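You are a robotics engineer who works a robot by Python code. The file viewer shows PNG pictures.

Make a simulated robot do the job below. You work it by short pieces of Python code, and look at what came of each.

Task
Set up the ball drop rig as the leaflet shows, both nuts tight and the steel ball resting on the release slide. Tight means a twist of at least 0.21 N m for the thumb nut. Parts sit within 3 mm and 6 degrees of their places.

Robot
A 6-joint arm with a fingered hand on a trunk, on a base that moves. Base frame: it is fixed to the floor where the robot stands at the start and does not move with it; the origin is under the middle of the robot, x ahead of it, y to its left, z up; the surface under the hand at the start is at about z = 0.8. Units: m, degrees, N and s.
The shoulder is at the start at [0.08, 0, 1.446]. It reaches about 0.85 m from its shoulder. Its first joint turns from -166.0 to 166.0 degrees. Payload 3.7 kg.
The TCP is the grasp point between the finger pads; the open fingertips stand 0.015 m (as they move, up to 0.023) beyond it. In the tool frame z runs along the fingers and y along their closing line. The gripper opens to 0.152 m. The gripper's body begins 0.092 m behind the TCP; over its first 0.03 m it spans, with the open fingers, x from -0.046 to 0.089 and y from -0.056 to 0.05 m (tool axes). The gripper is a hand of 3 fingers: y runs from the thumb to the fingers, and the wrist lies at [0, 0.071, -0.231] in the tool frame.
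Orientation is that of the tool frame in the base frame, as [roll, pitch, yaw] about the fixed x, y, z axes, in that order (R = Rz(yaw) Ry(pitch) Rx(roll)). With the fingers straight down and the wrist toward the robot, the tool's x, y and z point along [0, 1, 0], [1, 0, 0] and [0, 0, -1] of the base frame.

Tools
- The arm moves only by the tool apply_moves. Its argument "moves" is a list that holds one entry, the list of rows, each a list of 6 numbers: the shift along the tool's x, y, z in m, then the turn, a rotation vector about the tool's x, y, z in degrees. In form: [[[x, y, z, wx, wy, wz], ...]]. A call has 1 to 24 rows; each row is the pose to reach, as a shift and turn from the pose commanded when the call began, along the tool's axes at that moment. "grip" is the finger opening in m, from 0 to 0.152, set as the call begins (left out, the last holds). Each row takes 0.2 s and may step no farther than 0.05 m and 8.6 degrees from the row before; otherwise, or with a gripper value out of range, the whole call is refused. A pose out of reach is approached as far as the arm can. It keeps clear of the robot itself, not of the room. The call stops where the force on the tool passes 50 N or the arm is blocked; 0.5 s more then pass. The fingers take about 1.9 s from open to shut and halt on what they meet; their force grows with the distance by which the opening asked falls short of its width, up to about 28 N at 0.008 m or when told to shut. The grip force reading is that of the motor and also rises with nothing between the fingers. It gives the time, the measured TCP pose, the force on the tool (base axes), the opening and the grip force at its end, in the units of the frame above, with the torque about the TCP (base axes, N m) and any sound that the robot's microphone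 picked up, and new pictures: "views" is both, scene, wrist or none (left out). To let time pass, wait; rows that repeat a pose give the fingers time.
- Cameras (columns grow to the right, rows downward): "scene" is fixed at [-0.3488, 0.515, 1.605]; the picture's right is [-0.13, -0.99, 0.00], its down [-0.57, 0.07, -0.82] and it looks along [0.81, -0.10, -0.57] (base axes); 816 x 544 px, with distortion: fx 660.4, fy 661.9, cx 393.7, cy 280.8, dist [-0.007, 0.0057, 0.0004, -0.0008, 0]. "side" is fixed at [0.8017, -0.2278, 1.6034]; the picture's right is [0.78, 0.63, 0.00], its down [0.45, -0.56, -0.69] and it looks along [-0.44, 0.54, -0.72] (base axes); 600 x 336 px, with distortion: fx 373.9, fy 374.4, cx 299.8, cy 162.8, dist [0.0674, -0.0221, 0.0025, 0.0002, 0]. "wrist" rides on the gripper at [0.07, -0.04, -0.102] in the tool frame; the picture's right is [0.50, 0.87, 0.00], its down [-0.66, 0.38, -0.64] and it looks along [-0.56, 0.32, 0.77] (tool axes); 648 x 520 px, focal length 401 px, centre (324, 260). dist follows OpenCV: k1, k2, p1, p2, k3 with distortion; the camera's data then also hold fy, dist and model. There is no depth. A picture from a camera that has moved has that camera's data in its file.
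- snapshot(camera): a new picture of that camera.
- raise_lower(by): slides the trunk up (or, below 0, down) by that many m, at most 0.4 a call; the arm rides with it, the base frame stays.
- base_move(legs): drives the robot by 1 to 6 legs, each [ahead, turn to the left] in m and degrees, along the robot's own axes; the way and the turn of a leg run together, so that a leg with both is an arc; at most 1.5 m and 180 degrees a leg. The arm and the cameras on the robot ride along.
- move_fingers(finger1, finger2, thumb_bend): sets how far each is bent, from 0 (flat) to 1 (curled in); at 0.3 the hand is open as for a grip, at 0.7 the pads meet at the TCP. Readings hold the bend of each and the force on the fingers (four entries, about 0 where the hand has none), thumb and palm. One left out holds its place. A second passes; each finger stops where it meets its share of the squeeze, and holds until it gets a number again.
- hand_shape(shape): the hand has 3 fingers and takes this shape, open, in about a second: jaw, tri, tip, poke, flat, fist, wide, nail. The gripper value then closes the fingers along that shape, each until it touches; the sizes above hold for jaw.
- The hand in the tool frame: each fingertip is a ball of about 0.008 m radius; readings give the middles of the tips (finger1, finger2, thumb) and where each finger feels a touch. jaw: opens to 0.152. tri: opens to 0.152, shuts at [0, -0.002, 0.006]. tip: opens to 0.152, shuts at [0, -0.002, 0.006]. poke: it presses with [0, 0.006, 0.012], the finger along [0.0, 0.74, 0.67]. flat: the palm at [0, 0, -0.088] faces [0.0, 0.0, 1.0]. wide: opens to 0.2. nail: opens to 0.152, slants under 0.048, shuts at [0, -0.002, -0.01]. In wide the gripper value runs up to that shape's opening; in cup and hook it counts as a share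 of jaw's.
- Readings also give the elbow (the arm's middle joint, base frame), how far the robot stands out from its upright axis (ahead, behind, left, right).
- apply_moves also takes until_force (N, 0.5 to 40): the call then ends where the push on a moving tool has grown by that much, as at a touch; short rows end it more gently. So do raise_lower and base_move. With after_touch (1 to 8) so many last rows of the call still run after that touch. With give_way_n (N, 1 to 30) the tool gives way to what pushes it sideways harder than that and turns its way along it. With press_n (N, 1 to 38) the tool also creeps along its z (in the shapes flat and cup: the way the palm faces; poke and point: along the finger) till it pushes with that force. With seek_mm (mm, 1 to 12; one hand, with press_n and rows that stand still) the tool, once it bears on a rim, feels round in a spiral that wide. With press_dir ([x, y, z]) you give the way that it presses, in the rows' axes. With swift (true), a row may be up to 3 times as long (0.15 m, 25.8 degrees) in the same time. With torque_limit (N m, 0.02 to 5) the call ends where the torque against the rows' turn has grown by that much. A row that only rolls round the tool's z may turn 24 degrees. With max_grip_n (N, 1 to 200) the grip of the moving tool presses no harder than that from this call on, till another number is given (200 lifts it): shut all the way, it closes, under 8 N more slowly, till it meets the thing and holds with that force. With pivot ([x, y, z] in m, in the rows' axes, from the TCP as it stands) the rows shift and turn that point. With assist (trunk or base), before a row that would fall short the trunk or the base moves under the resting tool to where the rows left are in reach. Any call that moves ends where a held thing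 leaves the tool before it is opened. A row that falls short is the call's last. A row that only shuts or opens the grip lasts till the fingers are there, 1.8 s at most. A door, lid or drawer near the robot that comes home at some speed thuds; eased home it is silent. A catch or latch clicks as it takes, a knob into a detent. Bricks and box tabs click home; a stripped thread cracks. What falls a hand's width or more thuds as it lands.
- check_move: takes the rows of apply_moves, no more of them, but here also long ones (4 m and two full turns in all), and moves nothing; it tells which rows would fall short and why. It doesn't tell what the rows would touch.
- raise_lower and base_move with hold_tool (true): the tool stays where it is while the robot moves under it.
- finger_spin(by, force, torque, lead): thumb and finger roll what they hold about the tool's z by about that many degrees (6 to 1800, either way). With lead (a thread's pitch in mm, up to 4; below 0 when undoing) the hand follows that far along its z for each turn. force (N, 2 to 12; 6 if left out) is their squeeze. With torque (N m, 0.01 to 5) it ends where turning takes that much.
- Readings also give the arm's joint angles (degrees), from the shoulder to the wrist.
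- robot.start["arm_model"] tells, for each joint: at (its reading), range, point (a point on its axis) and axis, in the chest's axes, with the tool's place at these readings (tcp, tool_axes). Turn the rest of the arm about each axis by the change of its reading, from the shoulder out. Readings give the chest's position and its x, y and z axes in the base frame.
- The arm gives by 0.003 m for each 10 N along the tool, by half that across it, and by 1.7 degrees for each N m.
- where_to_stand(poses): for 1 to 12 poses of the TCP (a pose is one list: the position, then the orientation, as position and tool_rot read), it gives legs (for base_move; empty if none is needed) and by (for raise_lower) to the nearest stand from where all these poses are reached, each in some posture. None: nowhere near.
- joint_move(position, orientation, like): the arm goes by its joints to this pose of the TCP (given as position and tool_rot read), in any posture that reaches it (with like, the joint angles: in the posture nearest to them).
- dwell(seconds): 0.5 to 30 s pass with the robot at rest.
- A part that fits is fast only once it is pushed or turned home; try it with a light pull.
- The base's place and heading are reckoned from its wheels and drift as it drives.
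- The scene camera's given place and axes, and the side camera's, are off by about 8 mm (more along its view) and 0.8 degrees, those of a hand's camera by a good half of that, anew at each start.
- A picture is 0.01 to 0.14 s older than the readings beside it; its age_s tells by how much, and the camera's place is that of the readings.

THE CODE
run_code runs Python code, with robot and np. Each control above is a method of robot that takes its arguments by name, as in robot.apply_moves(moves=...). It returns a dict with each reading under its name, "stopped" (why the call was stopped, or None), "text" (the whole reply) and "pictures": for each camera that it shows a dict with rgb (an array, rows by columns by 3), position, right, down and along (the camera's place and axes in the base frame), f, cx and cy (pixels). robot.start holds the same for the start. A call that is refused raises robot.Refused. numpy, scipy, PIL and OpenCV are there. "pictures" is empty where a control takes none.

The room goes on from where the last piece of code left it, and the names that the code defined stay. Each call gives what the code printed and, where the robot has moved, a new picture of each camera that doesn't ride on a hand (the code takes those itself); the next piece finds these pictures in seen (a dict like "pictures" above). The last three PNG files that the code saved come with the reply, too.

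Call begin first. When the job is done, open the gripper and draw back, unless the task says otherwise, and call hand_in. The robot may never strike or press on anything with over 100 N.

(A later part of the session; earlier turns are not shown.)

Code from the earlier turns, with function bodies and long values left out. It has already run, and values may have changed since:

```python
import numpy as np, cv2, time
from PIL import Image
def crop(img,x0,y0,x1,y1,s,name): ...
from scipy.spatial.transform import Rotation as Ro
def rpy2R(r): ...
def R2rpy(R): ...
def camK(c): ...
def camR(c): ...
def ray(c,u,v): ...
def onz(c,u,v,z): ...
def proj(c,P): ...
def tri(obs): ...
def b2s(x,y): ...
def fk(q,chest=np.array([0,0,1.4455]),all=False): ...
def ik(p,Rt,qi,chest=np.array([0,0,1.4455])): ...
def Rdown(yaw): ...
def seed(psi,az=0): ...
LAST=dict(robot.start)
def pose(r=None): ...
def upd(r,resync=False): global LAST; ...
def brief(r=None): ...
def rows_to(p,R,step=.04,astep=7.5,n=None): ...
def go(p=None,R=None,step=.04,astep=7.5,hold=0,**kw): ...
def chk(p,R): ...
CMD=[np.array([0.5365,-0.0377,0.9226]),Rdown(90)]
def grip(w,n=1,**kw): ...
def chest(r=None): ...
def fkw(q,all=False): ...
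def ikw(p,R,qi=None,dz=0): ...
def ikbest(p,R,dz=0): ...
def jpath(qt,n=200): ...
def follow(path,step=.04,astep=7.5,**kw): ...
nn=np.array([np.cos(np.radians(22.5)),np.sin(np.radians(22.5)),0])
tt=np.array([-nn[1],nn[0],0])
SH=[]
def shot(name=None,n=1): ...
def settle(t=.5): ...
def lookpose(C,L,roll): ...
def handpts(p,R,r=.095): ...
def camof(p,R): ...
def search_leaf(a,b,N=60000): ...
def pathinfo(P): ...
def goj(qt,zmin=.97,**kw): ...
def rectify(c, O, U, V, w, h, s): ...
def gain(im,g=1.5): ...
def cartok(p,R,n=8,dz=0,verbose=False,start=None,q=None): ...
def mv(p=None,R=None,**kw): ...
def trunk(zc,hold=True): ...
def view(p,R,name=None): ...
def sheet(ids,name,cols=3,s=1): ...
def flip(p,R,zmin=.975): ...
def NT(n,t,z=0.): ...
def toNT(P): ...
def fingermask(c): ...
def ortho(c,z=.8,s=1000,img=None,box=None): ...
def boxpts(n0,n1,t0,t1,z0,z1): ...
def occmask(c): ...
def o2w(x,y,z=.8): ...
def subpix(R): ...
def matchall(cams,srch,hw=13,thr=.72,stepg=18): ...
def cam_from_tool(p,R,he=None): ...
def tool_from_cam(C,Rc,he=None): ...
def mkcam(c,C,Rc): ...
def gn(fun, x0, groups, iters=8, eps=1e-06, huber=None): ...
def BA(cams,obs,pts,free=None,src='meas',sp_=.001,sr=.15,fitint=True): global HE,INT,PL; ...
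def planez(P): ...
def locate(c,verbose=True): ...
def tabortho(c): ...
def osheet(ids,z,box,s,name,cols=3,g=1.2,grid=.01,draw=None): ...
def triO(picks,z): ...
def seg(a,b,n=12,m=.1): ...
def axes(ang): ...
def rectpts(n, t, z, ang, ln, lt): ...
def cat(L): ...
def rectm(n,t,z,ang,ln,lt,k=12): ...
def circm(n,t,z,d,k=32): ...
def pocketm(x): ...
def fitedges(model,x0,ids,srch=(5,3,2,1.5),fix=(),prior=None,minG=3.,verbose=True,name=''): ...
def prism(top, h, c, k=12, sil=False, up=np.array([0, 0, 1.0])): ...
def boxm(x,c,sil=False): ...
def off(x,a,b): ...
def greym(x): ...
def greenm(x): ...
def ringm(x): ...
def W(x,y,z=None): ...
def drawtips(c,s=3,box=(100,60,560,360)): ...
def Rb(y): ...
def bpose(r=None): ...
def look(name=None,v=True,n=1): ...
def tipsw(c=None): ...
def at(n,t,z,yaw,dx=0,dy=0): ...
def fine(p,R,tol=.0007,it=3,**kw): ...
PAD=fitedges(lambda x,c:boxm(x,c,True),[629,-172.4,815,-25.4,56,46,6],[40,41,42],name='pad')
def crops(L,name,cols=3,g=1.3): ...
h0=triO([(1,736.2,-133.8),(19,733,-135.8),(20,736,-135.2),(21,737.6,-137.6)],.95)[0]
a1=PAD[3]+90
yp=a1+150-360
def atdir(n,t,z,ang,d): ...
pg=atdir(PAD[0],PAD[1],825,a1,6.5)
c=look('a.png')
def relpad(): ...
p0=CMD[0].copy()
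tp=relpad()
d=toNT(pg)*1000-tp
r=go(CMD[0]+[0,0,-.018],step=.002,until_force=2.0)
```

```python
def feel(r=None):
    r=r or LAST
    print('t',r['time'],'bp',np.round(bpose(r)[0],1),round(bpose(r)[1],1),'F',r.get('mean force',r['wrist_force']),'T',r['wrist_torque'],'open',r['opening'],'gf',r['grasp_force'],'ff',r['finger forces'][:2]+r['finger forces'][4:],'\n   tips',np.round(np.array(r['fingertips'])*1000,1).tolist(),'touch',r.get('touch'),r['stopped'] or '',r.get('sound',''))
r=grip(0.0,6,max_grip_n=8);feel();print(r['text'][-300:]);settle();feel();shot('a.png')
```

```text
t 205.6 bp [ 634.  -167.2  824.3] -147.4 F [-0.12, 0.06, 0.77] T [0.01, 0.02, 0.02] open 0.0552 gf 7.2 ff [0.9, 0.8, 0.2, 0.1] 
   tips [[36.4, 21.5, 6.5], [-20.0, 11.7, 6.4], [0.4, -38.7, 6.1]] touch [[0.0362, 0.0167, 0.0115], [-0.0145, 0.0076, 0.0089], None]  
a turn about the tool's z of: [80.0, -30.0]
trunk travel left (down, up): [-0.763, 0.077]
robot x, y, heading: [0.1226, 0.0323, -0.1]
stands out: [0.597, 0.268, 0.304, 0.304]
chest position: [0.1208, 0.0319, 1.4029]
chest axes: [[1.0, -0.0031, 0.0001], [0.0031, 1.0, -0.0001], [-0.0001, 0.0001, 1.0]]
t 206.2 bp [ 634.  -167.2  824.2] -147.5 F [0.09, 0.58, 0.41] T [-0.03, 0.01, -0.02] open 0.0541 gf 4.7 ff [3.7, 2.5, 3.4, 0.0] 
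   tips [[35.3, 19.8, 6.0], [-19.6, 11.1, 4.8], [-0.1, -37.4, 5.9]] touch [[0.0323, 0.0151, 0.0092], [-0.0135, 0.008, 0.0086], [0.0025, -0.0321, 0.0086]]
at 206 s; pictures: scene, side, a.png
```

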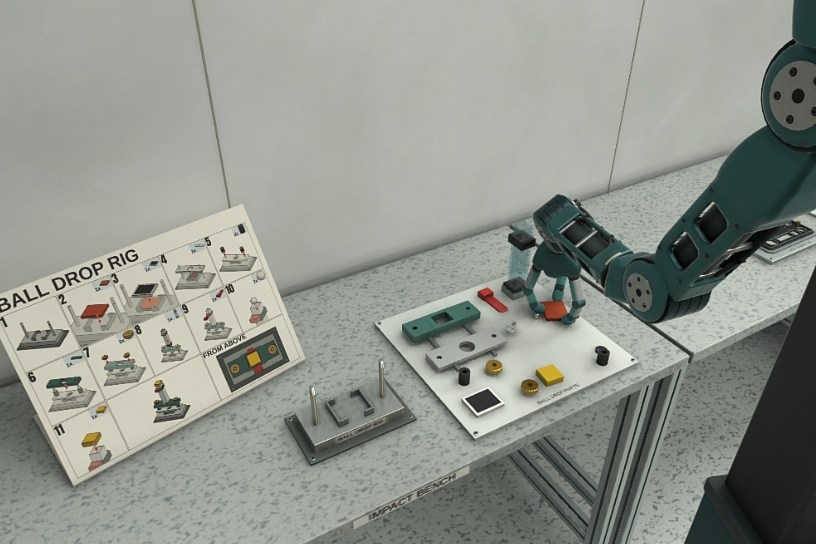

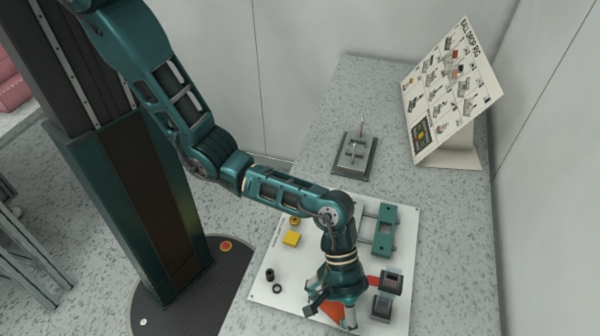

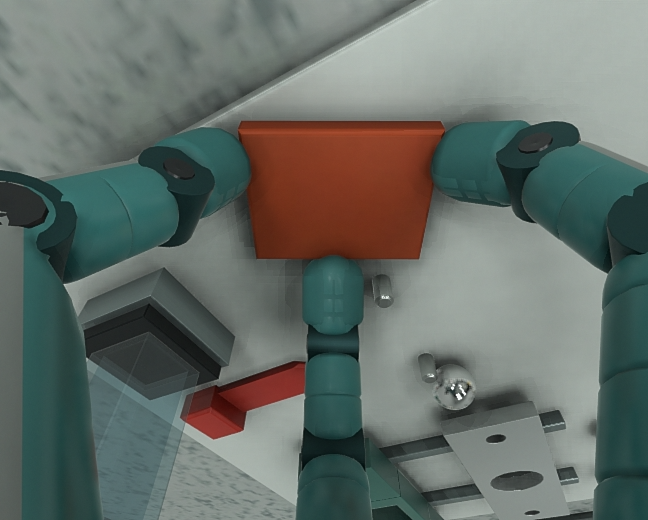

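```python
def toolcam(c,mask=True):
    cc=mkcam(c,*cam_from_tool(np.zeros(3),np.eye(3)))
    if mask:
        im=cv2.GaussianBlur(c['rgb'],(0,0),.8).astype(float);r_,g_,b_=im[...,0],im[...,1],im[...,2]
        m=((g_>1.3*r_+3)&(b_>1.22*r_+3)&(b_>.86*g_)).astype(np.uint8)
        m=cv2.morphologyEx(m,cv2.MORPH_OPEN,np.ones((3,3)))
        cc['fm']=cv2.dilate(m,np.ones((9,9)))>0
    return cc
FL=np.diag([1.,-1,-1])
def objT(x): return np.array(x[:3])/1000, Ro.from_euler('zxy',[x[5],x[3],x[4]],degrees=True).as_matrix()@FL   # object z is up
def obox(x,c,dims,sil=True):
    p,R=objT(x);a,b,h=np.array(dims)/1000
    top=[p+R@np.array([sa*a/2,sb*b/2,0]) for sa,sb in((1,1),(-1,1),(-1,-1),(1,-1),(1,1))]
    return prism(top,h,c,k=20,sil=sil,up=R[:,2])
def world2obj(c,n,t,z,ang):
    p,R=c['tool'] if 'tool' in c else c['meas'];u,v=axes(ang);Ro_=R.T@np.c_[u,v,[0,0,1.]]@FL
    e=Ro.from_matrix(Ro_).as_euler('zxy',degrees=True);return np.r_[R.T@(W(n,t,z)-p)*1000,e[1],e[2],e[0]]
def obj2world(x,tool):
    p,R=objT(x);P=tool[0]+tool[1]@p;Q=tool[1]@R
    return np.r_[toNT(P)*1000,np.degrees(np.arctan2(Q[:,0]@tt,Q[:,0]@nn)),np.degrees(Q[:,2]@nn),np.degrees(Q[:,2]@tt)]
def overlay(c,XTV,name,box=(120,40,420,300),s=3,g=1.3):
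    x0,y0,w_,h_=box;im=cv2.resize(gain(c['rgb'][y0:y0+h_,x0:x0+w_],g),None,fx=s,fy=s,interpolation=cv2.INTER_CUBIC)
    for k,o in enumerate(XTV if isinstance(XTV,list) else [XTV]):
        X=o[0][o[2]] if len(o)>2 else o[0]
        for u in proj(c,X): cv2.circle(im,tuple(np.round((u-[x0,y0]+.5)*s-.5).astype(int)),1,[(255,255,0),(0,255,255),(255,0,255)][k%3],-1)
    if name: Image.fromarray(im).save(name)
    return im
PD=(55.9,46,6.2)
c=SH[-1];cc=toolcam(c);x0=world2obj(c,*PAD[:4]);print(x0)
XP0=fitedges(lambda x,c:obox(x,c,PD),x0,[cc],srch=(10,6,3,1.5),name='on tray')
go(CMD[0]+[0,0,.02],step=.004);settle();feel();c=shot();cc=toolcam(c)
XP=fitedges(lambda x,c:obox(x,c,PD),XP0,[cc],srch=(6,3,1.5),name='lifted');overlay(cc,obox(XP,cc,PD),'a.png')
```

```text
[   5.4834   -3.1165    8.3338    0.2       0.4    -120.2315]
on tray [   6.65   -1.99    8.22    0.77    0.67 -120.19] n [56] med px 0.02
t 208.0 bp [ 634.1 -165.8  845.3] -147.4 F [0.1, -0.09, -0.53] T [0.0, 0.01, -0.01] open 0.0544 gf 4.8 ff [2.7, 2.2, 2.6, 0.0] 
   tips [[35.3, 19.8, 6.0], [-19.6, 11.1, 4.8], [-0.1, -37.4, 5.9]] touch [[0.0318, 0.0152, 0.0096], [-0.0138, 0.0075, 0.0091], [0.0026, -0.0319, 0.0089]]  
lifted [   6.68   -2.18    8.42   -0.63   -0.08 -120.43] n [57] med px 0.07
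at 208 s; pictures: scene, side, a.png
```

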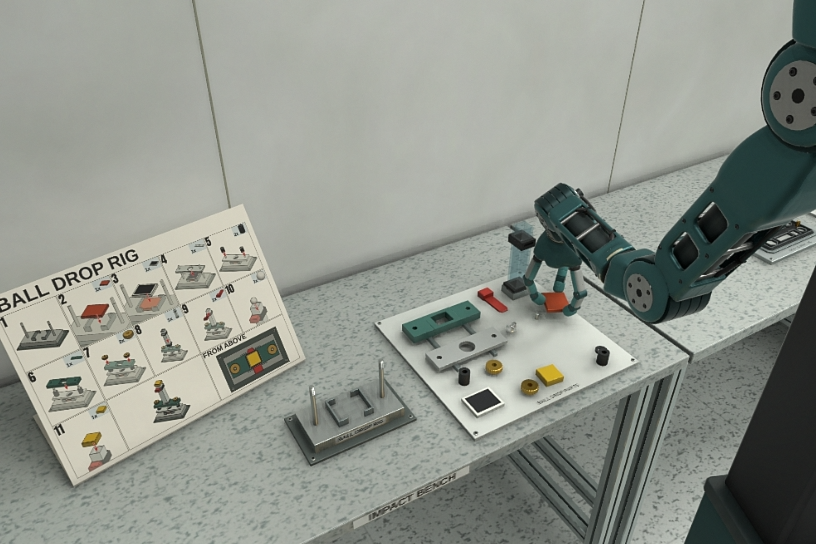

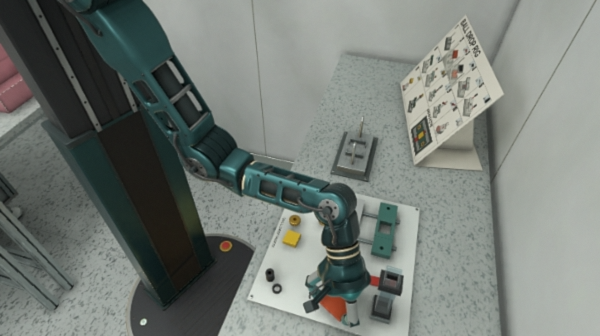

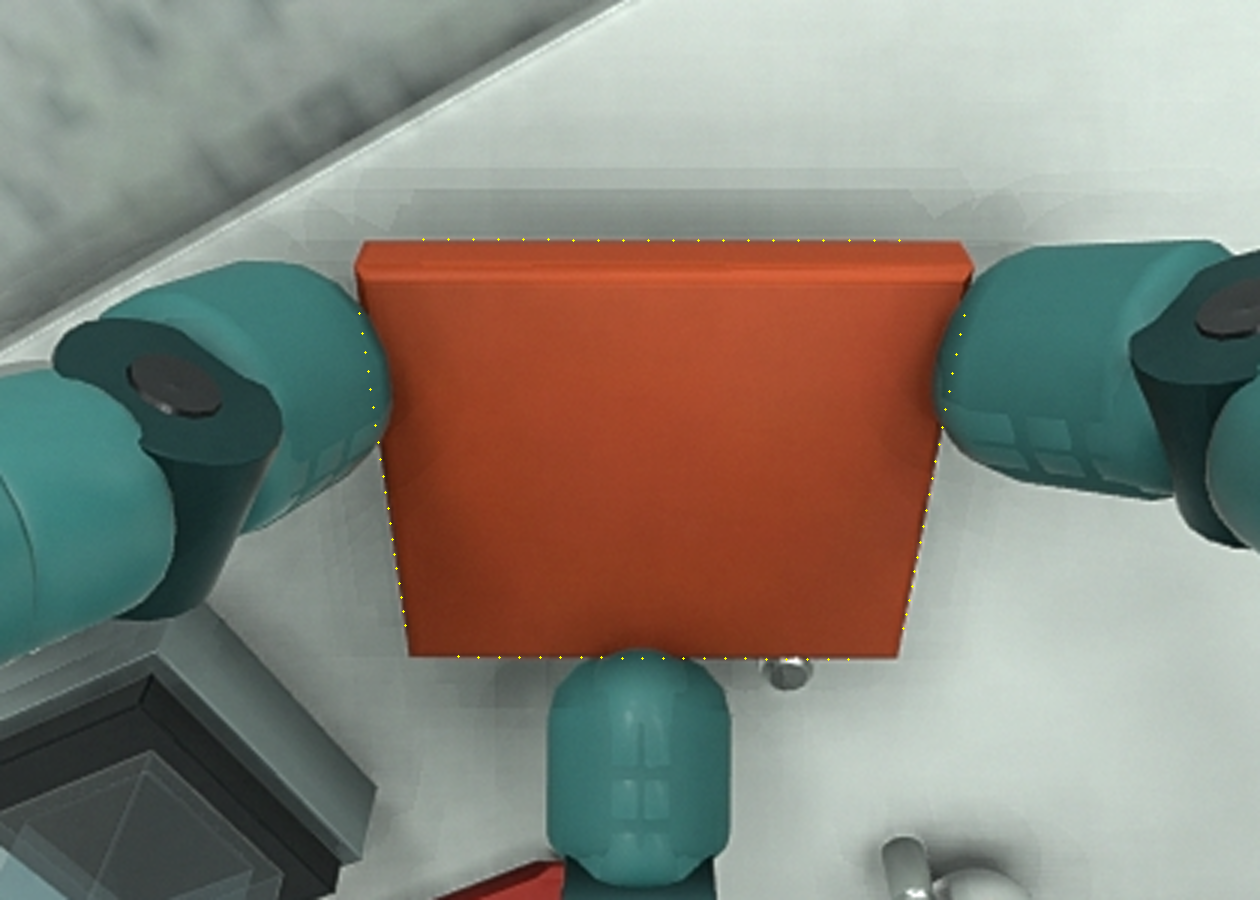

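```python
def flip(p,R,zmin=.975,astep=6):
    qt,e=ikbest(p,R); assert e<.2,(qt,e)
    qs=np.array(LAST['joint angles'],float)
    for lift in [0,5,10,15,20,25,30]:
        P=[]
        for s in np.linspace(0,1,400):
            q=qs+(qt-qs)*s; q[1]+=lift*np.sin(np.pi*s); q[3]-=0.5*lift*np.sin(np.pi*s); P.append(fkw(q))
        z0=min(handpts(*P[0])[:,2].min(),handpts(*P[-1])[:,2].min())
        inf=pathinfo(P)
        if inf[0]>=min(zmin,z0-.002) and inf[1]>.04: break
    else: raise Exception('no path %s'%(inf,))
    print('flip lift',lift,inf,'max tilt',round(max(np.degrees(np.arccos(-R_[2,2]*.99999)) for _,R_ in P)))
    r=follow(P[2:],astep=astep,step=.03)
    return r if r['stopped'] else go(p,R)
mv(W(590,-165,880),step=.015)
mv(W(550,-100,950),Rb(-140),step=.02)
mv(W(530,20,985),Rb(-125),step=.025)
flip(W(530,60,985),Rb(-30),zmin=.93);feel()
c=shot();cc=toolcam(c);XP=fitedges(lambda x,c:obox(x,c,PD),XP,[cc],srch=(6,3,1.5),name='after flip')
def toolfor(x,n,t,z,ang):
    p,R=objT(x);u,v=axes(ang);Q=np.c_[u,v,[0,0,1.]];Rt=Q@R.T;return W(n,t,z)-Rt@p,Rt
RC=(584.1,301.7);RA=-0.3
pt,Rt=toolfor(XP,*RC,950,RA+90);print(toNT(pt),R2rpy(Rt),cartok(pt,Rt,verbose=True),ikw(*toolfor(XP,*RC,842,RA+90)))
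```

```text
flip lift 0 (np.float64(0.956), np.float64(0.214)) max tilt 68
t 225.0 bp [529.7  59.7 987.2] -29.7 F [-0.3, 0.16, 0.15] T [-0.01, 0.02, -0.06] open 0.0 gf 7.6 ff [0.0, 0.0, 0.0, 0.0] 
   tips [[6.8, 5.1, 7.5], [-5.0, 3.7, 6.7], [0.2, -8.4, 6.2]] touch None  
after flip [  15.86  -11.78  -24.14  -42.34   20.38 -140.38] n [22] med px 0.08
[0.5715 0.3215 0.9294] [-135.8097   14.9185  -14.1338] [-56.5595   4.8144   0.      87.3104  69.6422 -22.3413 124.7051] (array([-56.5737,  11.945 ,   0.    ,  52.6759, 131.0332, -28.1732,  58.2169]), np.float64(1.5896730286787035e-11))
at 225 s; pictures: scene, side
```

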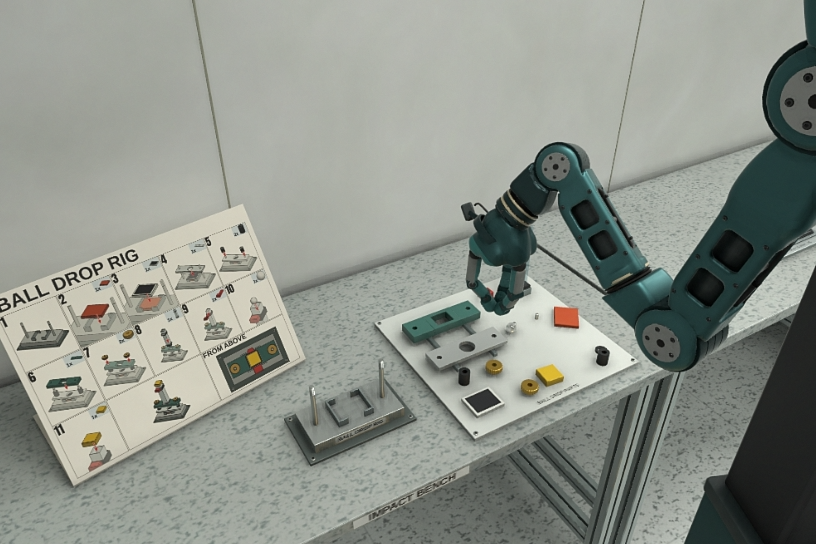

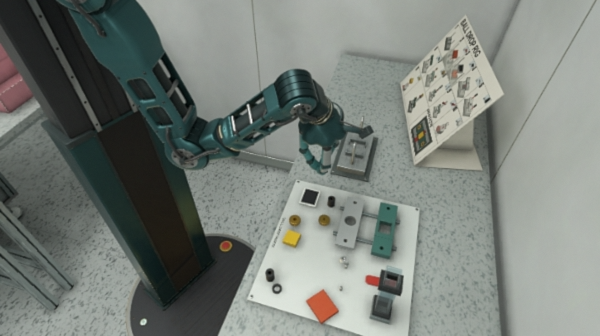

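```python
class Stop(Exception): pass
LOG=[]
_upd0=upd
def upd(r,resync=False):
    LOG.append({k:v for k,v in r.items() if k!='pictures'}); return _upd0(r,resync)
def mv(p=None,R=None,**kw):
    p=CMD[0].copy() if p is None else np.array(p,float); R=CMD[1] if R is None else R
    if cartok(p,R,verbose=True) is None: raise Exception('unreachable %s'%(toNT(p),))
    r=go(p,R,**kw)
    if r['stopped'] and 'until_force' not in kw: print(r['text']);raise Stop(r['stopped'])
    return r
grip(.152)
mv(W(560,-100,970),Rb(-40));c1=look('a.png')
mv(W(580,-170,920),Rb(-70),step=.02);c2=look('b.png')
def redbox(c,z=.815,near=None):
    im=c['rgb'].astype(float);m=((im[...,0]>1.7*im[...,1])&(im[...,0]>70)&(im[...,1]>1.15*im[...,2])).astype(np.uint8)
    cs,_=cv2.findContours(m,0,1);cn=max(cs,key=cv2.contourArea)[:,0]
    P=np.array([toNT(onz(c,u,v,z))[:2]*1000 for u,v in cn],np.float32);(a,b),(w_,h_),an=cv2.minAreaRect(P)
    if w_<h_: w_,h_,an=h_,w_,an-90
    return [a,b,z*1000,(an+90)%180-90,w_,h_]
x=redbox(c2);print(x)
PAD=fitedges(lambda x,c:boxm(x,c,True),[*x[:4],*PD],[c1,c2],name='pad')
```

```text
id 48 n 28 px 0.045 true-meas [-0.52 -0.01  0.1   0.02  0.02 -0.05] true-cmd [-1.4 -2.5  1.2]
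id 49 n 73 px 0.033 true-meas [ 0.54  1.35 -0.54 -0.06 -0.12 -0.04] true-cmd [ 0.8 -0.   1.9]
[600.9682006835938, -176.63522338867188, 815.0, -39.948673248291016, 54.4416618347168, 45.905765533447266]
pad [ 535.07  -85.04  810.66  -36.64 -166.04    1.3   -17.71] n [17, 10] med px 0.09
at 230 s; pictures: scene, side, a.png, b.png
```

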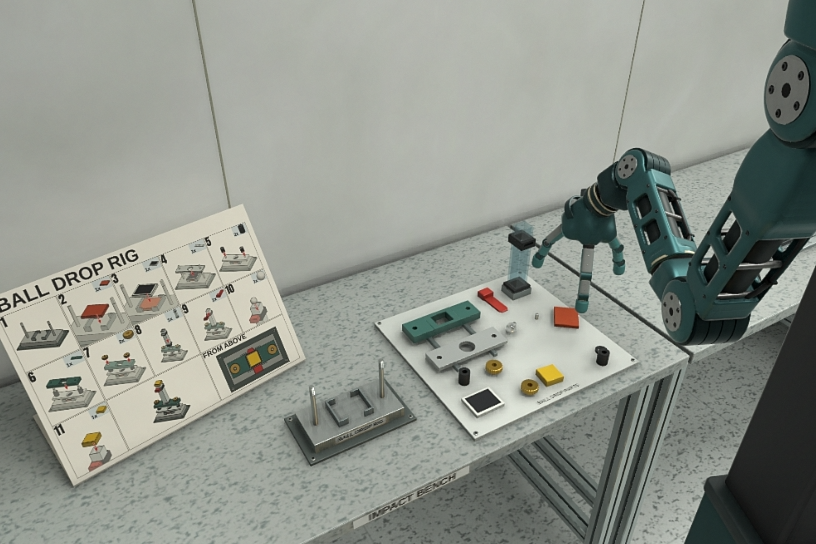

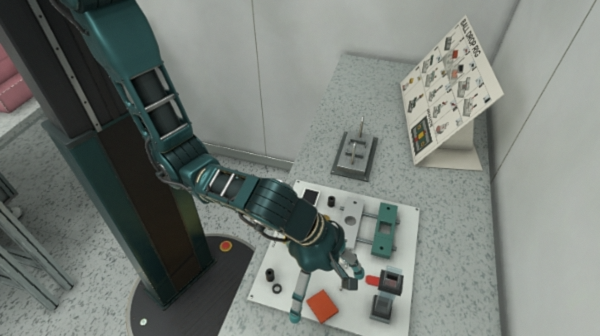

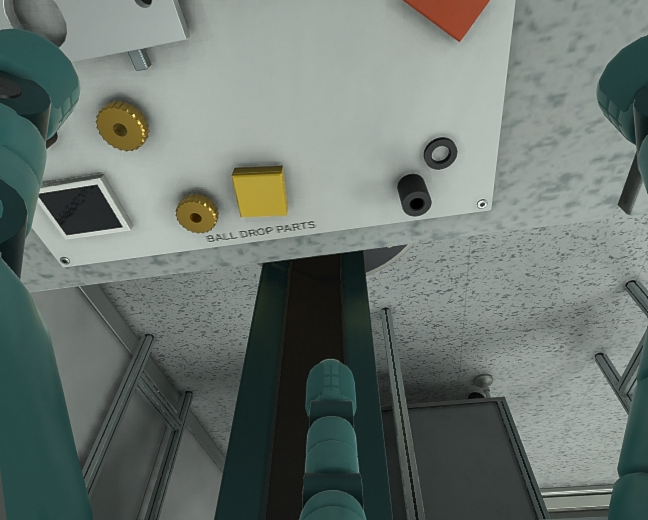

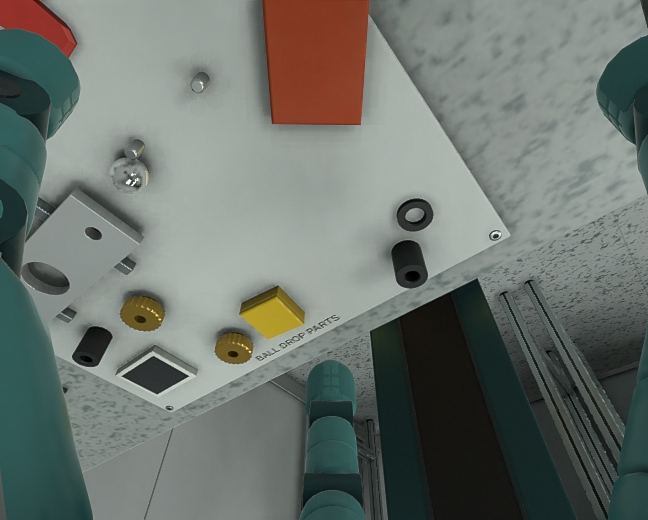

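```python
PAD=fitedges(lambda x,c:boxm(x,c,True),[601.8,-177.3,815.3,-40,*PD],[c1,c2],fix=(2,4,5,6),name='pad')
tc=toolcam(SH[-1],False)
def axle(u,v,f):
    d=np.array([0,-1.,0]) if f=='t' else np.array([np.sqrt(.75),.5,0]); l=np.array([1.,0,0]) if f=='t' else np.array([.5,-np.sqrt(.75),0])
    o,r_=ray(tc,u,v);X=o+r_*(.0105-o@l)/(r_@l);return np.round([X@d*1000,X[2]*1000],1)
print('r48 thumb',axle(141,152,'t'),'f1',axle(566,131,'f'))
print('r37 thumb',axle(179,168,'t'),axle(20,205,'t'),' r40 f1',axle(537,142,'f'))
print('r23 thumb',axle(227.5,188,'t'),axle(100,222,'t'),'f1',axle(463.5,169,'f'))
print('r84 thumb',axle(5,89,'t'))
print('r15 thumb',axle(1043*4/3-1296,540*4/3-520,'t'),axle(1164*4/3-1296,538*4/3-520,'t'),'f1',axle(1295*4/3-1296,528*4/3-520,'f'),axle(1390*4/3-1296,565*4/3-520,'f'))
sheet([36,37,39,43],'a.png',cols=2)
```

```text
pad [ 601.65 -177.18  815.3   -40.06   55.9    46.      6.2 ] n [14, 36] med px 0.23
r48 thumb [ 53.4 -19.2] f1 [ 60.7 -15.9]
r37 thumb [ 45.5 -18.6] [ 61.8 -46.3]  r40 f1 [ 55.2 -15.2]
r23 thumb [ 34.6 -17.5] [ 51.6 -43.3] f1 [ 39.9 -12.8]
r84 thumb [ 78.6 -19.4]
r15 thumb [ 54.3 -38.7] [ 27.8 -15.9] f1 [ 31.9 -12.8] [ 47.8 -43. ]
at 230 s; pictures: a.png
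```

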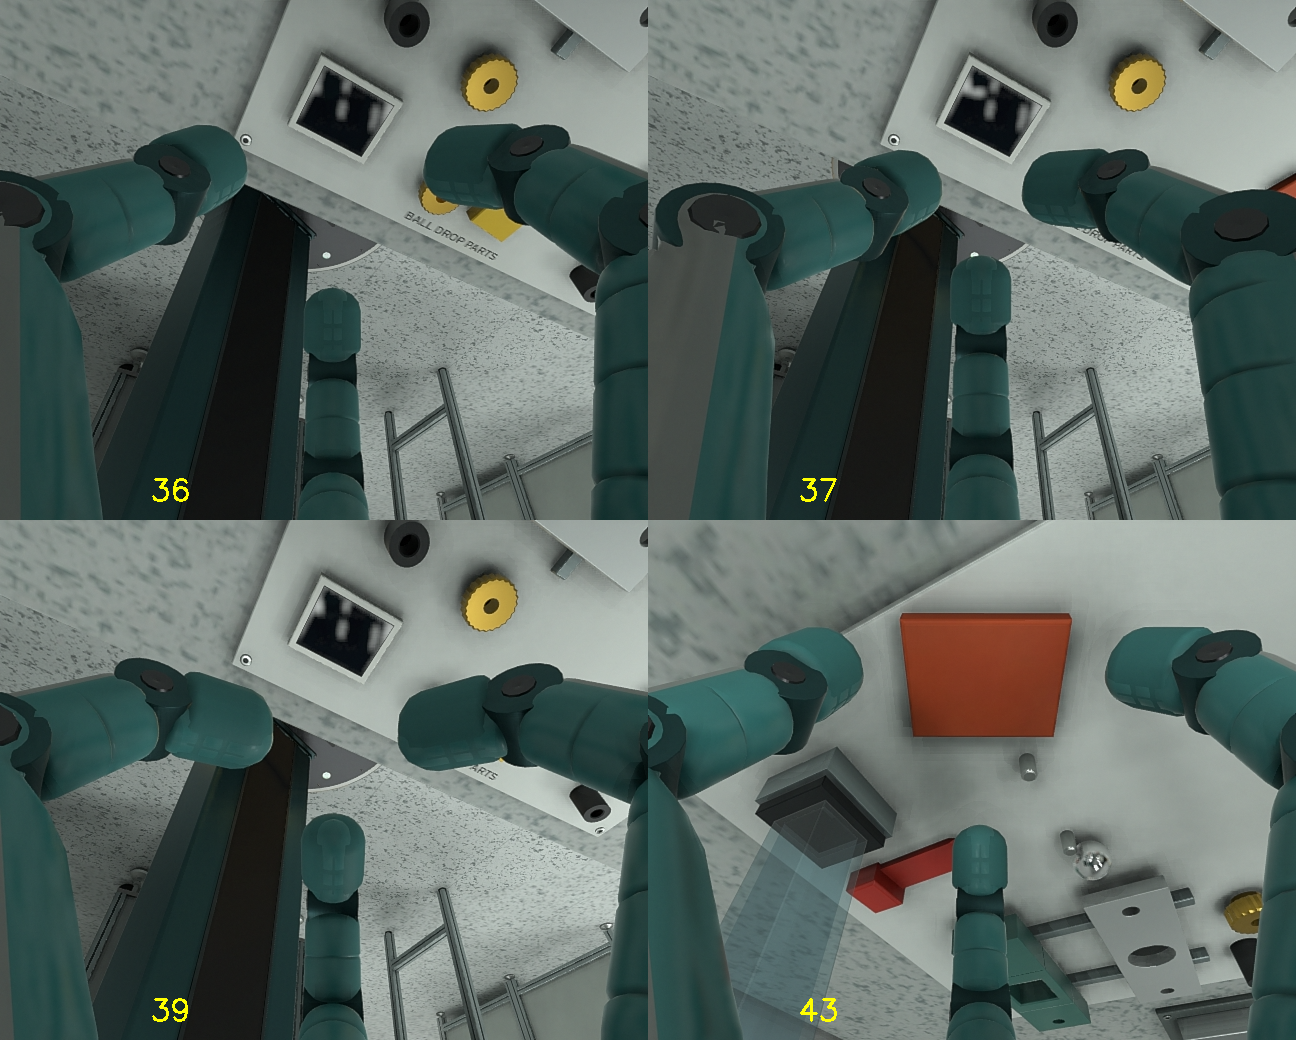

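```python
FD=np.array([[np.sqrt(.75),.5,0],[-np.sqrt(.75),.5,0],[0,-1.,0]])
def spheres(rr=None):
    rr=np.linalg.norm(np.array(LAST['fingertips'])[:,:2],axis=1)*1000 if rr is None else np.broadcast_to(rr,3)
    S=[]
    for k,(d,r_) in enumerate(zip(FD,rr)):
        rd=np.interp(r_,[8,15,23,37,48,84],[22,28,35,46,54,79] if k==2 else [25,32,40,53,61,86]);rm=np.interp(r_,[8,23,37,48,84],[42,52,62,68,82])
        ch=[(r_+2.5,5,10.6),(rd,-17,11.5),(rm,-45,12.5),(38,-105,12)]
        for a,b in zip(ch[:-1],ch[1:]):
            for s in np.linspace(0,1,8): v=np.array(a)+(np.array(b)-a)*s;S.append([*(d*v[0]+[0,0,v[1]]),v[2]])
    for a in np.arange(0,360,30): S.append([33*np.cos(np.radians(a)),33*np.sin(np.radians(a)),-115,25])
    S+=[[0,0,-115,27],[66,-38,-108,22],[45,-26,-120,12],[0,25,-165,42],[0,50,-200,42],[0,71,-231,45]]
    return np.array(S)
OB=dict(tube=('b',721.6,-149.3,-.4,28,28,826,967),head=('b',721.6,-149.3,-.4,42,34,926,943),sock=('b',721.6,-149.3,-.4,40,46,808,831),
 studL=('c',584.2,361.6,8,825,907.5),studR=('c',583.8,241.8,8,825,907.5),block=('b',584.3,301.8,-.3,80,160,800,825),
 sp1=('c',557.6,93.9,20,808,833.3),sp2=('c',473.4,-147.6,20,808,833.3),nut1=('c',553.6,33,29,808,823.8),nut2=('c',482.4,11,29,808,823.8),
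 grey=('b',617.75,46.3,-.3,46,150,816,824.6),green=('b',702.7,45.75,-.3,44,150,816,832.7),railL=('b',660,83,-.3,154,8,808,816.6),railR=('b',660,3,-.3,154,8,808,816.6),
 cap=('b',490.5,-39.5,-6.5,34,34,808,820.6),slide=('b',741.5,-86,2,20,26,808,822),blade=('b',706,-87.7,2,53,21,808,812),ball=('c',625.5,-60.7,20,808,828.5),pin1=('c',631.3,-74,6.5,808,819),pin2=('c',631,-129.3,6.5,808,819),
 ring=('c',497,-167,21,808,813),spec=('b',498.4,96.9,-.3,46,56,808,816.6))
def sdf(o,P):
    q=P[:,:2]-o[1:3]
    if o[0]=='c': dd=np.c_[np.linalg.norm(q,axis=1)-o[3]/2,abs(P[:,2]-(o[4]+o[5])/2)-(o[5]-o[4])/2]
    else:
        a=np.radians(o[3]);q=np.c_[q@[np.cos(a),np.sin(a)],q@[-np.sin(a),np.cos(a)]];dd=np.c_[abs(q)-[o[4]/2,o[5]/2],abs(P[:,2]-(o[6]+o[7])/2)-(o[7]-o[6])/2]
    return np.linalg.norm(np.maximum(dd,0),axis=1)+np.minimum(dd.max(1),0)
def clear(p,R,rr=None,skip=(),S=None):
    S=spheres(rr) if S is None else S;P=toNT(S[:,:3]@R.T+np.array(p)*1000)
    d={k:round(float((sdf(o,P)-S[:,3]).min()),1) for k,o in OB.items() if k not in skip}
    return sorted(d.items(),key=lambda a:a[1])[:4]
def pathclear(p,R,rr=None,skip=(),n=14):
    p0,R0=CMD;w_=Ro.from_matrix(R0.T@R).as_rotvec();S=spheres(rr);best={}
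    n=max(n,int(np.linalg.norm(np.array(p)-p0)/.008),int(np.degrees(np.linalg.norm(w_))/4))
    for s in np.linspace(0,1,n+1)[1:]:
        for k,v in clear(p0+(np.array(p)-p0)*s,R0@Ro.from_rotvec(w_*s).as_matrix(),skip=skip,S=S): best[k]=min(v,best.get(k,1e9))
    return sorted(best.items(),key=lambda a:a[1])[:3]
SKIP=set()
def mv(p=None,R=None,margin=4,skip=(),**kw):
    p=CMD[0].copy() if p is None else np.array(p,float); R=CMD[1] if R is None else R
    if cartok(p,R,verbose=True) is None: raise Exception('unreachable %s'%(toNT(p),))
    pc=pathclear(p,R,skip=set(skip)|SKIP)
    if pc[0][1]<margin: raise Exception('too close %s'%(pc,))
    r=go(p,R,**kw)
    if r['stopped'] and 'until_force' not in kw: print(r['text']);raise Stop(r['stopped'])
    return r
a1=PAD[3]+270; yp=a1+150-360
pg=atdir(PAD[0],PAD[1],824,a1,7.5);print(yp,toNT(pg)*1000,clear(pg,Rb(yp),48))
for dz_ in (0,.03,.05):
    for h in (0,.03,.06,.09): print(dz_,h,*[np.round(a,1) for a in ikw(pg+[0,0,h],Rb(yp),[10,25,0,60,35,-100,60],dz_)])
```

```text
19.935412733655255 [ 596.8203 -182.9169  824.    ] [('head', 33.3), ('pin2', 37.9), ('sock', 38.9), ('tube', 40.7)]
0 0 [   2.8   33.5    0.    45.5   28.3 -107.7   46.3] 0.0
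0 0.03 [   2.8   31.5    0.    55.9   29.9 -115.    50.7] 0.2
0 0.06 [   2.3   33.9    0.    54.8   31.  -115.    54.5] 21.8
0 0.09 [   2.5   48.2    0.    30.4   30.  -115.    50.7] 40.2
0.03 0 [  2.8  38.8   0.   27.9  27.  -96.8  40.5] 0.0
0.03 0.03 [   2.8   33.5    0.    45.5   28.3 -107.7   46.3] 0.0
0.03 0.06 [   2.8   31.5    0.    55.9   29.9 -115.    50.7] 0.2
0.03 0.09 [   2.3   33.9    0.    54.8   31.  -115.    54.5] 21.8
0.05 0 [  2.7  43.4   0.   13.5  26.8 -86.7  35.8] 5.1
0.05 0.03 [   2.8   36.3    0.    35.5   27.4 -101.3   42.8] 0.0
0.05 0.06 [   2.8   32.6    0.    49.4   28.8 -110.3   47.8] 0.0
0.05 0.09 [   2.6   32.2    0.    55.8   30.2 -115.    52. ] 7.5
at 230 s; pictures: none, as the robot has not moved
```

```python
grip(.08);trunk(1.423)
mv(W(575,-185,880),Rb(-20),step=.02)
mv(W(580,-185,865),Rb(yp),step=.02)
mv(pg+[0,0,.025],Rb(yp),step=.02);c=look('a.png')
x=fitedges(lambda x,c:boxm(x,c,True),PAD,[c,c2],fix=(4,5,6),name='pad')
assert np.linalg.norm(x[:2]-PAD[:2])<3
PAD=x;pg=atdir(PAD[0],PAD[1],824,a1,7.5)
def corr(c,p,R=None):
    # command that should bring the true tool to p (and R), from the located picture c
    tp,tR=c['tool'];return CMD[0]+(np.array(p)-tp),(CMD[1] if R is None else R@tR.T@CMD[1])
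mv(*corr(c,pg+[0,0,.008],Rb(yp)),step=.01);c=look()
print(toNT(c['tool'][0]-pg)*1000,R2rpy(c['tool'][1]))
r=go(CMD[0]+[0,0,-.013],step=.001,until_force=2.0);feel();c=look('b.png')
```

```text
fail at 7 / 8 [   5.   27.   62.   32. -115.   55.] 1.3
Traceback (most recent call last):
  File "code44", line 4, in <module>
    mv(W(580,-185,865),Rb(yp),step=.02)
    ~~^^^^^^^^^^^^^^^^^^^^^^^^^^^^^^^^^
  File "code43", line 39, in mv
    if cartok(p,R,verbose=True) is None: raise Exception('unreachable %s'%(toNT(p),))
                                         ^^^^^^^^^^^^^^^^^^^^^^^^^^^^^^^^^^^^^^^^^^^^
Exception: unreachable [ 0.58  -0.185  0.865]
at 235 s; pictures: scene, side
```

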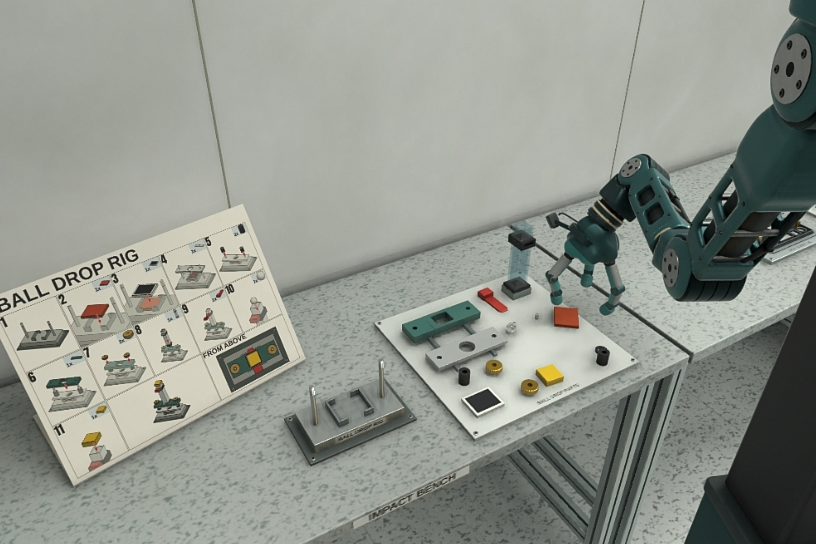

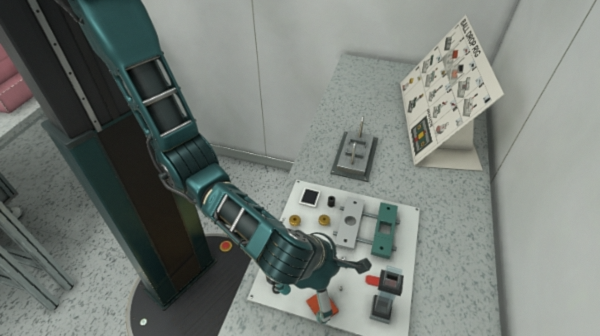

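```python
mv(W(590,-184,855),Rb(0),step=.02)
mv(pg+[0,0,.025],Rb(yp),step=.02);c=look('a.png')
x=fitedges(lambda x,c:boxm(x,c,True),PAD,[c,c2],fix=(4,5,6),name='pad')
assert np.linalg.norm(x[:2]-PAD[:2])<3
PAD=x;pg=atdir(PAD[0],PAD[1],824,a1,7.5)
def corr(c,p,R=None):
    tp,tR=c['tool'];return CMD[0]+(np.array(p)-tp),(CMD[1] if R is None else R@tR.T@CMD[1])
mv(*corr(c,pg+[0,0,.008],Rb(yp)),step=.01);c=look()
print(toNT(c['tool'][0]-pg)*1000,R2rpy(c['tool'][1]))
r=go(CMD[0]+[0,0,-.013],step=.001,until_force=2.0);feel();c=look('b.png')
```

```text
id 50 n 47 px 0.054 true-meas [ 0.17  0.28  0.18  0.01  0.   -0.14] true-cmd [0.3 2.1 0.8]
pad [ 601.65 -177.26  815.97  -40.12   55.9    46.      6.2 ] n [48, 36] med px 0.21
id 51 n 48 px 0.083 true-meas [-0.05  0.55  0.54 -0.05 -0.03 -0.08] true-cmd [ 0.7  1.9 -0.2]
[ 0.3243 -0.3235  7.0354] [179.9462  -0.0881  42.5189]
t 241.4 bp [ 598.  -184.3  824.6] 20.0 F [0.1, -0.2, 1.0] T [0.01, -0.01, 0.0] open 0.0793 gf 0.0 ff [0.9, 0.0, 0.0, 0.0] 
   tips [[40.7, 23.6, 5.6], [-41.9, 24.1, 5.7], [-0.9, -48.2, 5.1]] touch [[0.0415, 0.0242, 0.0161], None, None] stopped in row 10: the force on the tool changed by as much as was asked; the commanded pose now lies on the row's line, as far along as the tool got 
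id 52 n 48 px 0.101 true-meas [-0.44 -1.   -0.91 -0.01 -0.03  0.02] true-cmd [-0.6 -1.  -0.9]
at 242 s; pictures: scene, side, a.png, b.png
```

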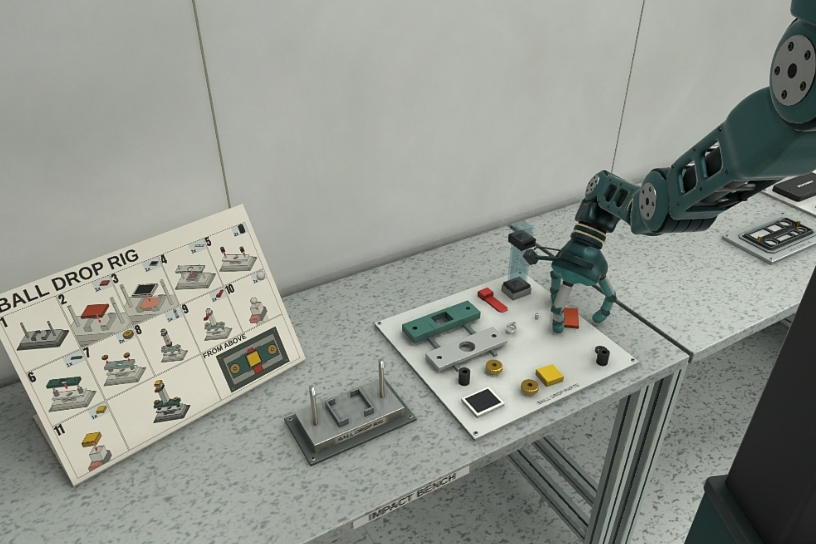

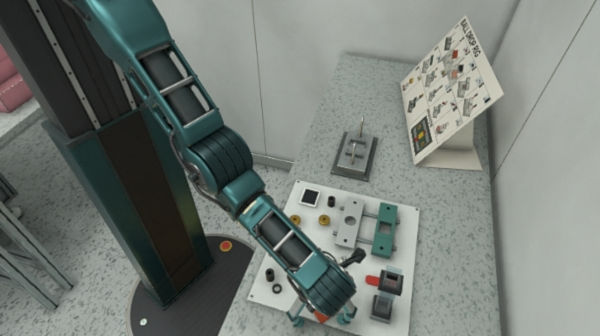

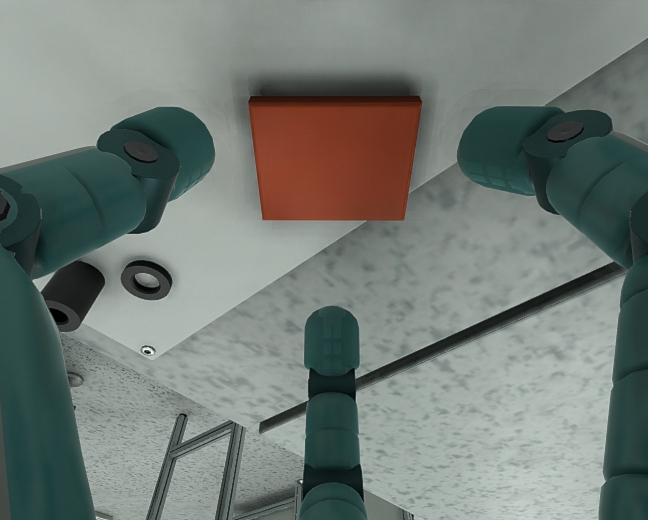

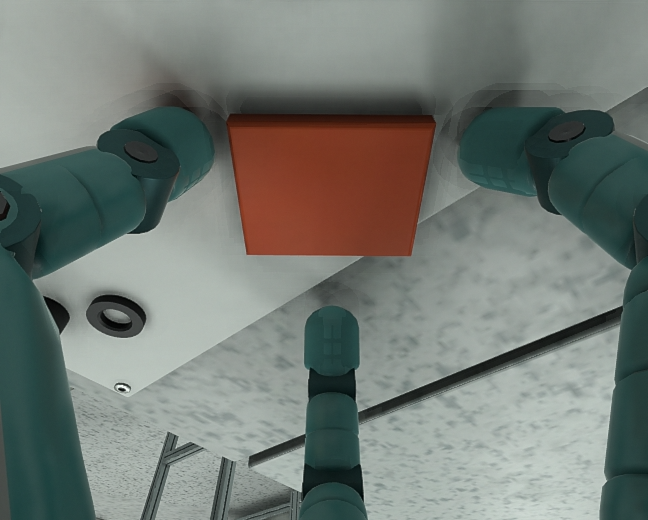

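```python
def inhand(x,model,name='',srch=(6,3,1.5),**kw):
    c=shot();cc=toolcam(c);x=fitedges(model,x,[cc],srch=srch,name=name,**kw);inhand.cc=cc;return x
padm=lambda x,c:obox(x,c,PD)
x0=world2obj(c,*PAD[:4]);XP=inhand(x0,padm,'before')
r=grip(0.0,6,max_grip_n=8);settle(1);feel();XP=inhand(XP,padm,'closed',srch=(10,6,3,1.5))
go(CMD[0]+[0,0,.005],step=.0025);feel();XP=inhand(XP,padm,'lifted')
for i in range(6):
    settle(1.5);print(LAST['time'],LAST['finger forces'],LAST['grasp_force'],LAST['opening']);XP=inhand(XP,padm,'  ')
    if max(LAST['finger forces'])<.5: break
feel();overlay(inhand.cc,padm(XP,inhand.cc),'a.png')
```

```text
before [ 6.85 -5.51  7.91  0.21  0.43 60.18] n [80] med px 0.16
t 245.2 bp [ 596.  -185.   823.4] 20.0 F [-0.28, -0.52, 1.0] T [0.0, -0.05, 0.02] open 0.0518 gf 4.4 ff [3.6, 3.3, 3.9, 0.0] 
   tips [[35.4, 19.3, 7.0], [-17.2, 9.8, 6.2], [0.6, -37.7, 6.1]] touch [[0.0319, 0.0144, 0.0093], [-0.0132, 0.0063, 0.0093], [0.0025, -0.0318, 0.0085]]  
closed [ 8.05 -2.86  8.19  0.34  0.13 59.72] n [56] med px 0.02
t 246.1 bp [ 596.2 -183.9  828.7] 20.0 F [0.2, 0.7, 1.1] T [-0.03, 0.02, -0.02] open 0.047 gf 7.5 ff [2.9, 2.4, 2.8, 0.0] 
   tips [[31.3, 18.3, 4.8], [-14.2, 7.9, 3.7], [0.2, -32.7, 5.0]] touch [[0.0325, 0.0133, 0.0159], [-0.0132, 0.0044, 0.013], [0.0038, -0.0344, 0.0143]]  
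lifted [ 7.84 -3.41  8.89  0.27  2.82 59.07] n [34] med px 0.14
247.6 [6.0, 0.1, 0.0, 0.0, 6.6, 0.0] 8.1 0.0452
   [ 5.55 -3.43 13.84 -4.52 -1.71 58.58] n [37] med px 0.15
249.1 [5.9, 0.1, 0.0, 0.0, 6.5, 0.1] 8.3 0.0452
   [  5.46  -4.11  13.45 -11.72  -3.7   57.4 ] n [36] med px 0.2
250.6 [6.0, 0.1, 0.0, 0.1, 6.5, 0.0] 8.1 0.0452
   [  5.4   -4.23  13.33 -11.74  -2.79  57.21] n [36] med px 0.27
252.1 [6.1, 0.1, 0.0, 0.0, 6.4, 0.1] 7.9 0.0452
   [  5.36  -4.87  12.66 -15.76  -2.18  56.31] n [36] med px 0.19
253.6 [6.0, 0.0, 0.0, 0.1, 6.5, 0.0] 8.2 0.0452
   [  5.33  -4.63  13.5  -16.78  -4.74  57.04] n [36] med px 0.22
255.1 [6.0, 0.0, 0.1, 0.1, 6.5, 0.0] 7.8 0.0452
   [  5.34  -4.64  13.54 -16.76  -4.77  57.03] n [35] med px 0.17
t 255.1 bp [ 596.4 -183.9  828.7] 20.2 F [-0.31, -0.06, 0.58] T [-0.01, -0.02, 0.01] open 0.0452 gf 7.8 ff [6.0, 0.0, 6.5, 0.0] 
   tips [[31.4, 17.8, 6.5], [-6.9, 3.8, 1.8], [-0.1, -32.1, 6.4]] touch [[0.0331, 0.0142, 0.0149], None, [0.0041, -0.0349, 0.013]]
at 255 s; pictures: scene, side, a.png
```

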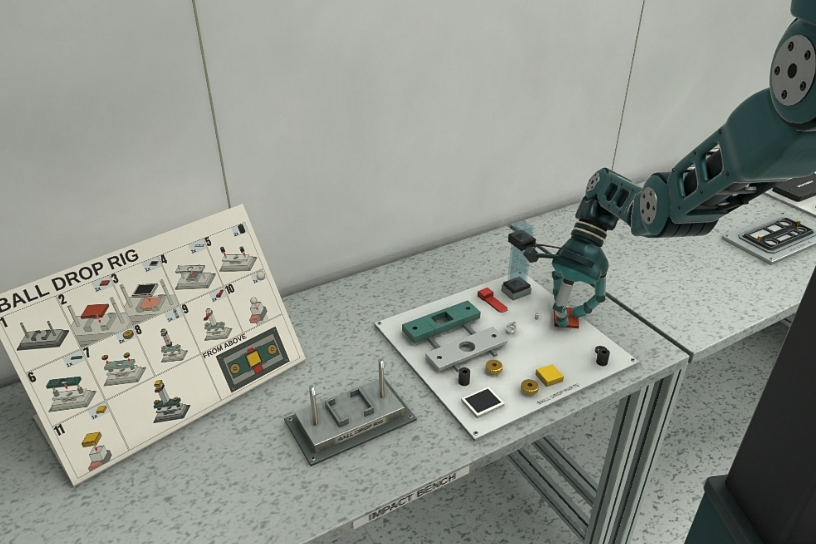

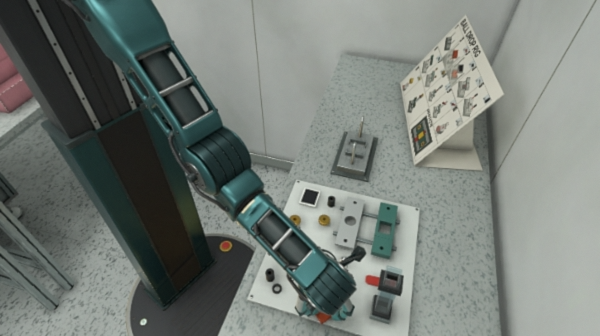

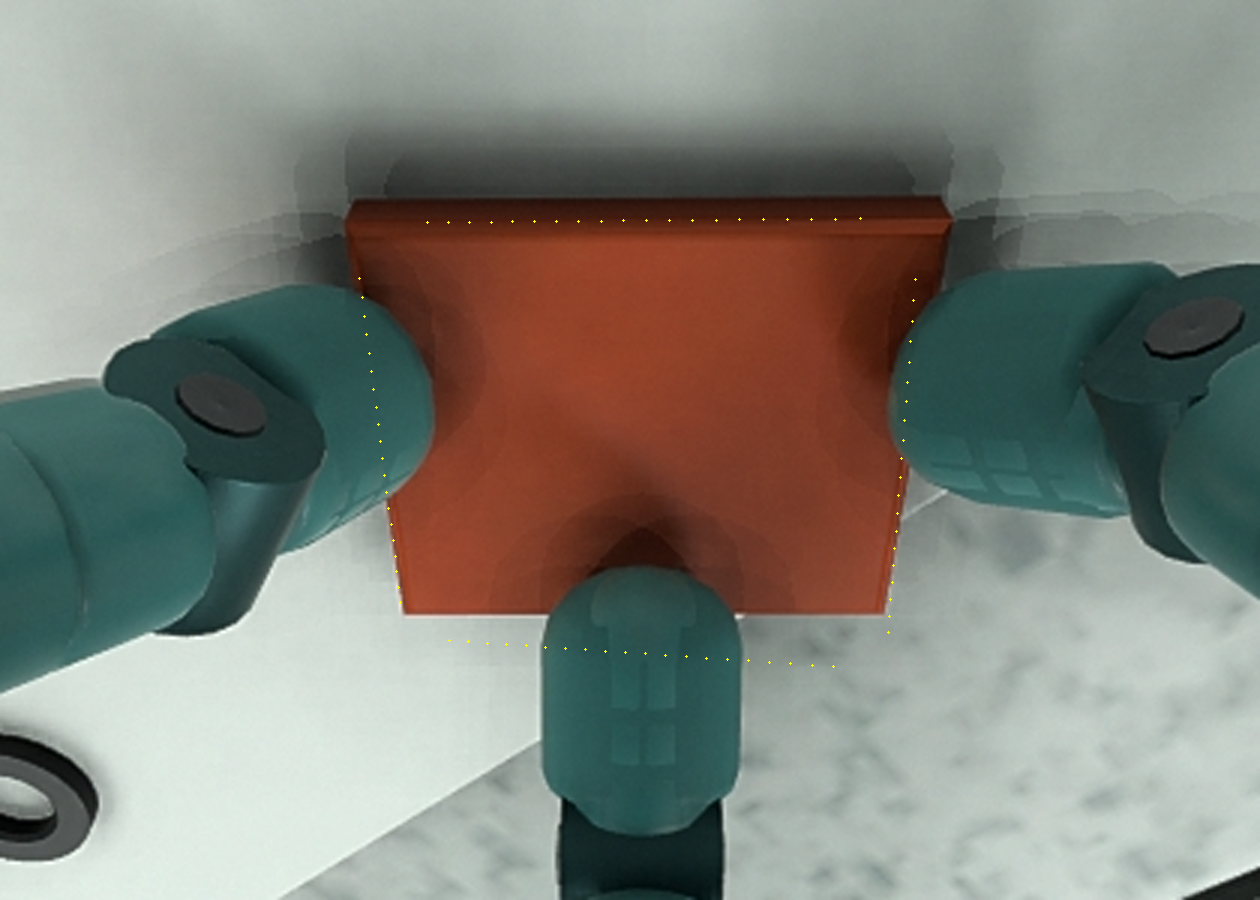

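```python
grip(.085,2);mv(CMD[0]+[0,0,.025],step=.01)
mv(W(585,-175,875),Rb(-20),step=.02)
mv(W(570,-160,890),Rb(-70),step=.02)
def mf(f1=None,f2=None,th=None):
    kw={k:float(v) for k,v in dict(finger1=f1,finger2=f2,thumb_bend=th).items() if v is not None}
    return upd(robot.move_fingers(**kw))
def tipr(r=None):
    T=np.array((r or LAST)['fingertips'])*1000;return np.round(np.linalg.norm(T[:,:2],axis=1),1),np.round(T[:,2],1)
ims=[]
for b in [(.5,.3,.5),(.54,.2,.54),(.58,.1,.58),(.62,.0,.62),(.5,.3,.5)]:
    mf(*b);settle();print(b,LAST['bend'],*tipr(),LAST['shape'],LAST['opening']);shot()
sheet(range(len(SH)-5,len(SH)),'a.png')
```

```text
(0.5, 0.3, 0.5) [0.5, 0.38, 0.5] [46.2 67.8 46.6] [6.  6.8 6.2] fingers 0.0658
(0.54, 0.2, 0.54) [0.54, 0.23, 0.54] [39.1 94.  39.2] [6.9 2.4 6.3] fingers 0.0523
(0.58, 0.1, 0.58) [0.57, 0.1, 0.57] [ 33.8 107.8  32.6] [ 7.  -7.1  6.1] fingers 0.0424
(0.62, 0.0, 0.62) [0.62, 0.05, 0.62] [ 24.6 112.   23.9] [  6.9 -10.9   5.9] fingers 0.0261
(0.5, 0.3, 0.5) [0.52, 0.27, 0.5] [42.3 88.6 46.8] [6.1 4.1 6.5] fingers 0.0618
at 269 s; pictures: scene, side, a.png
```

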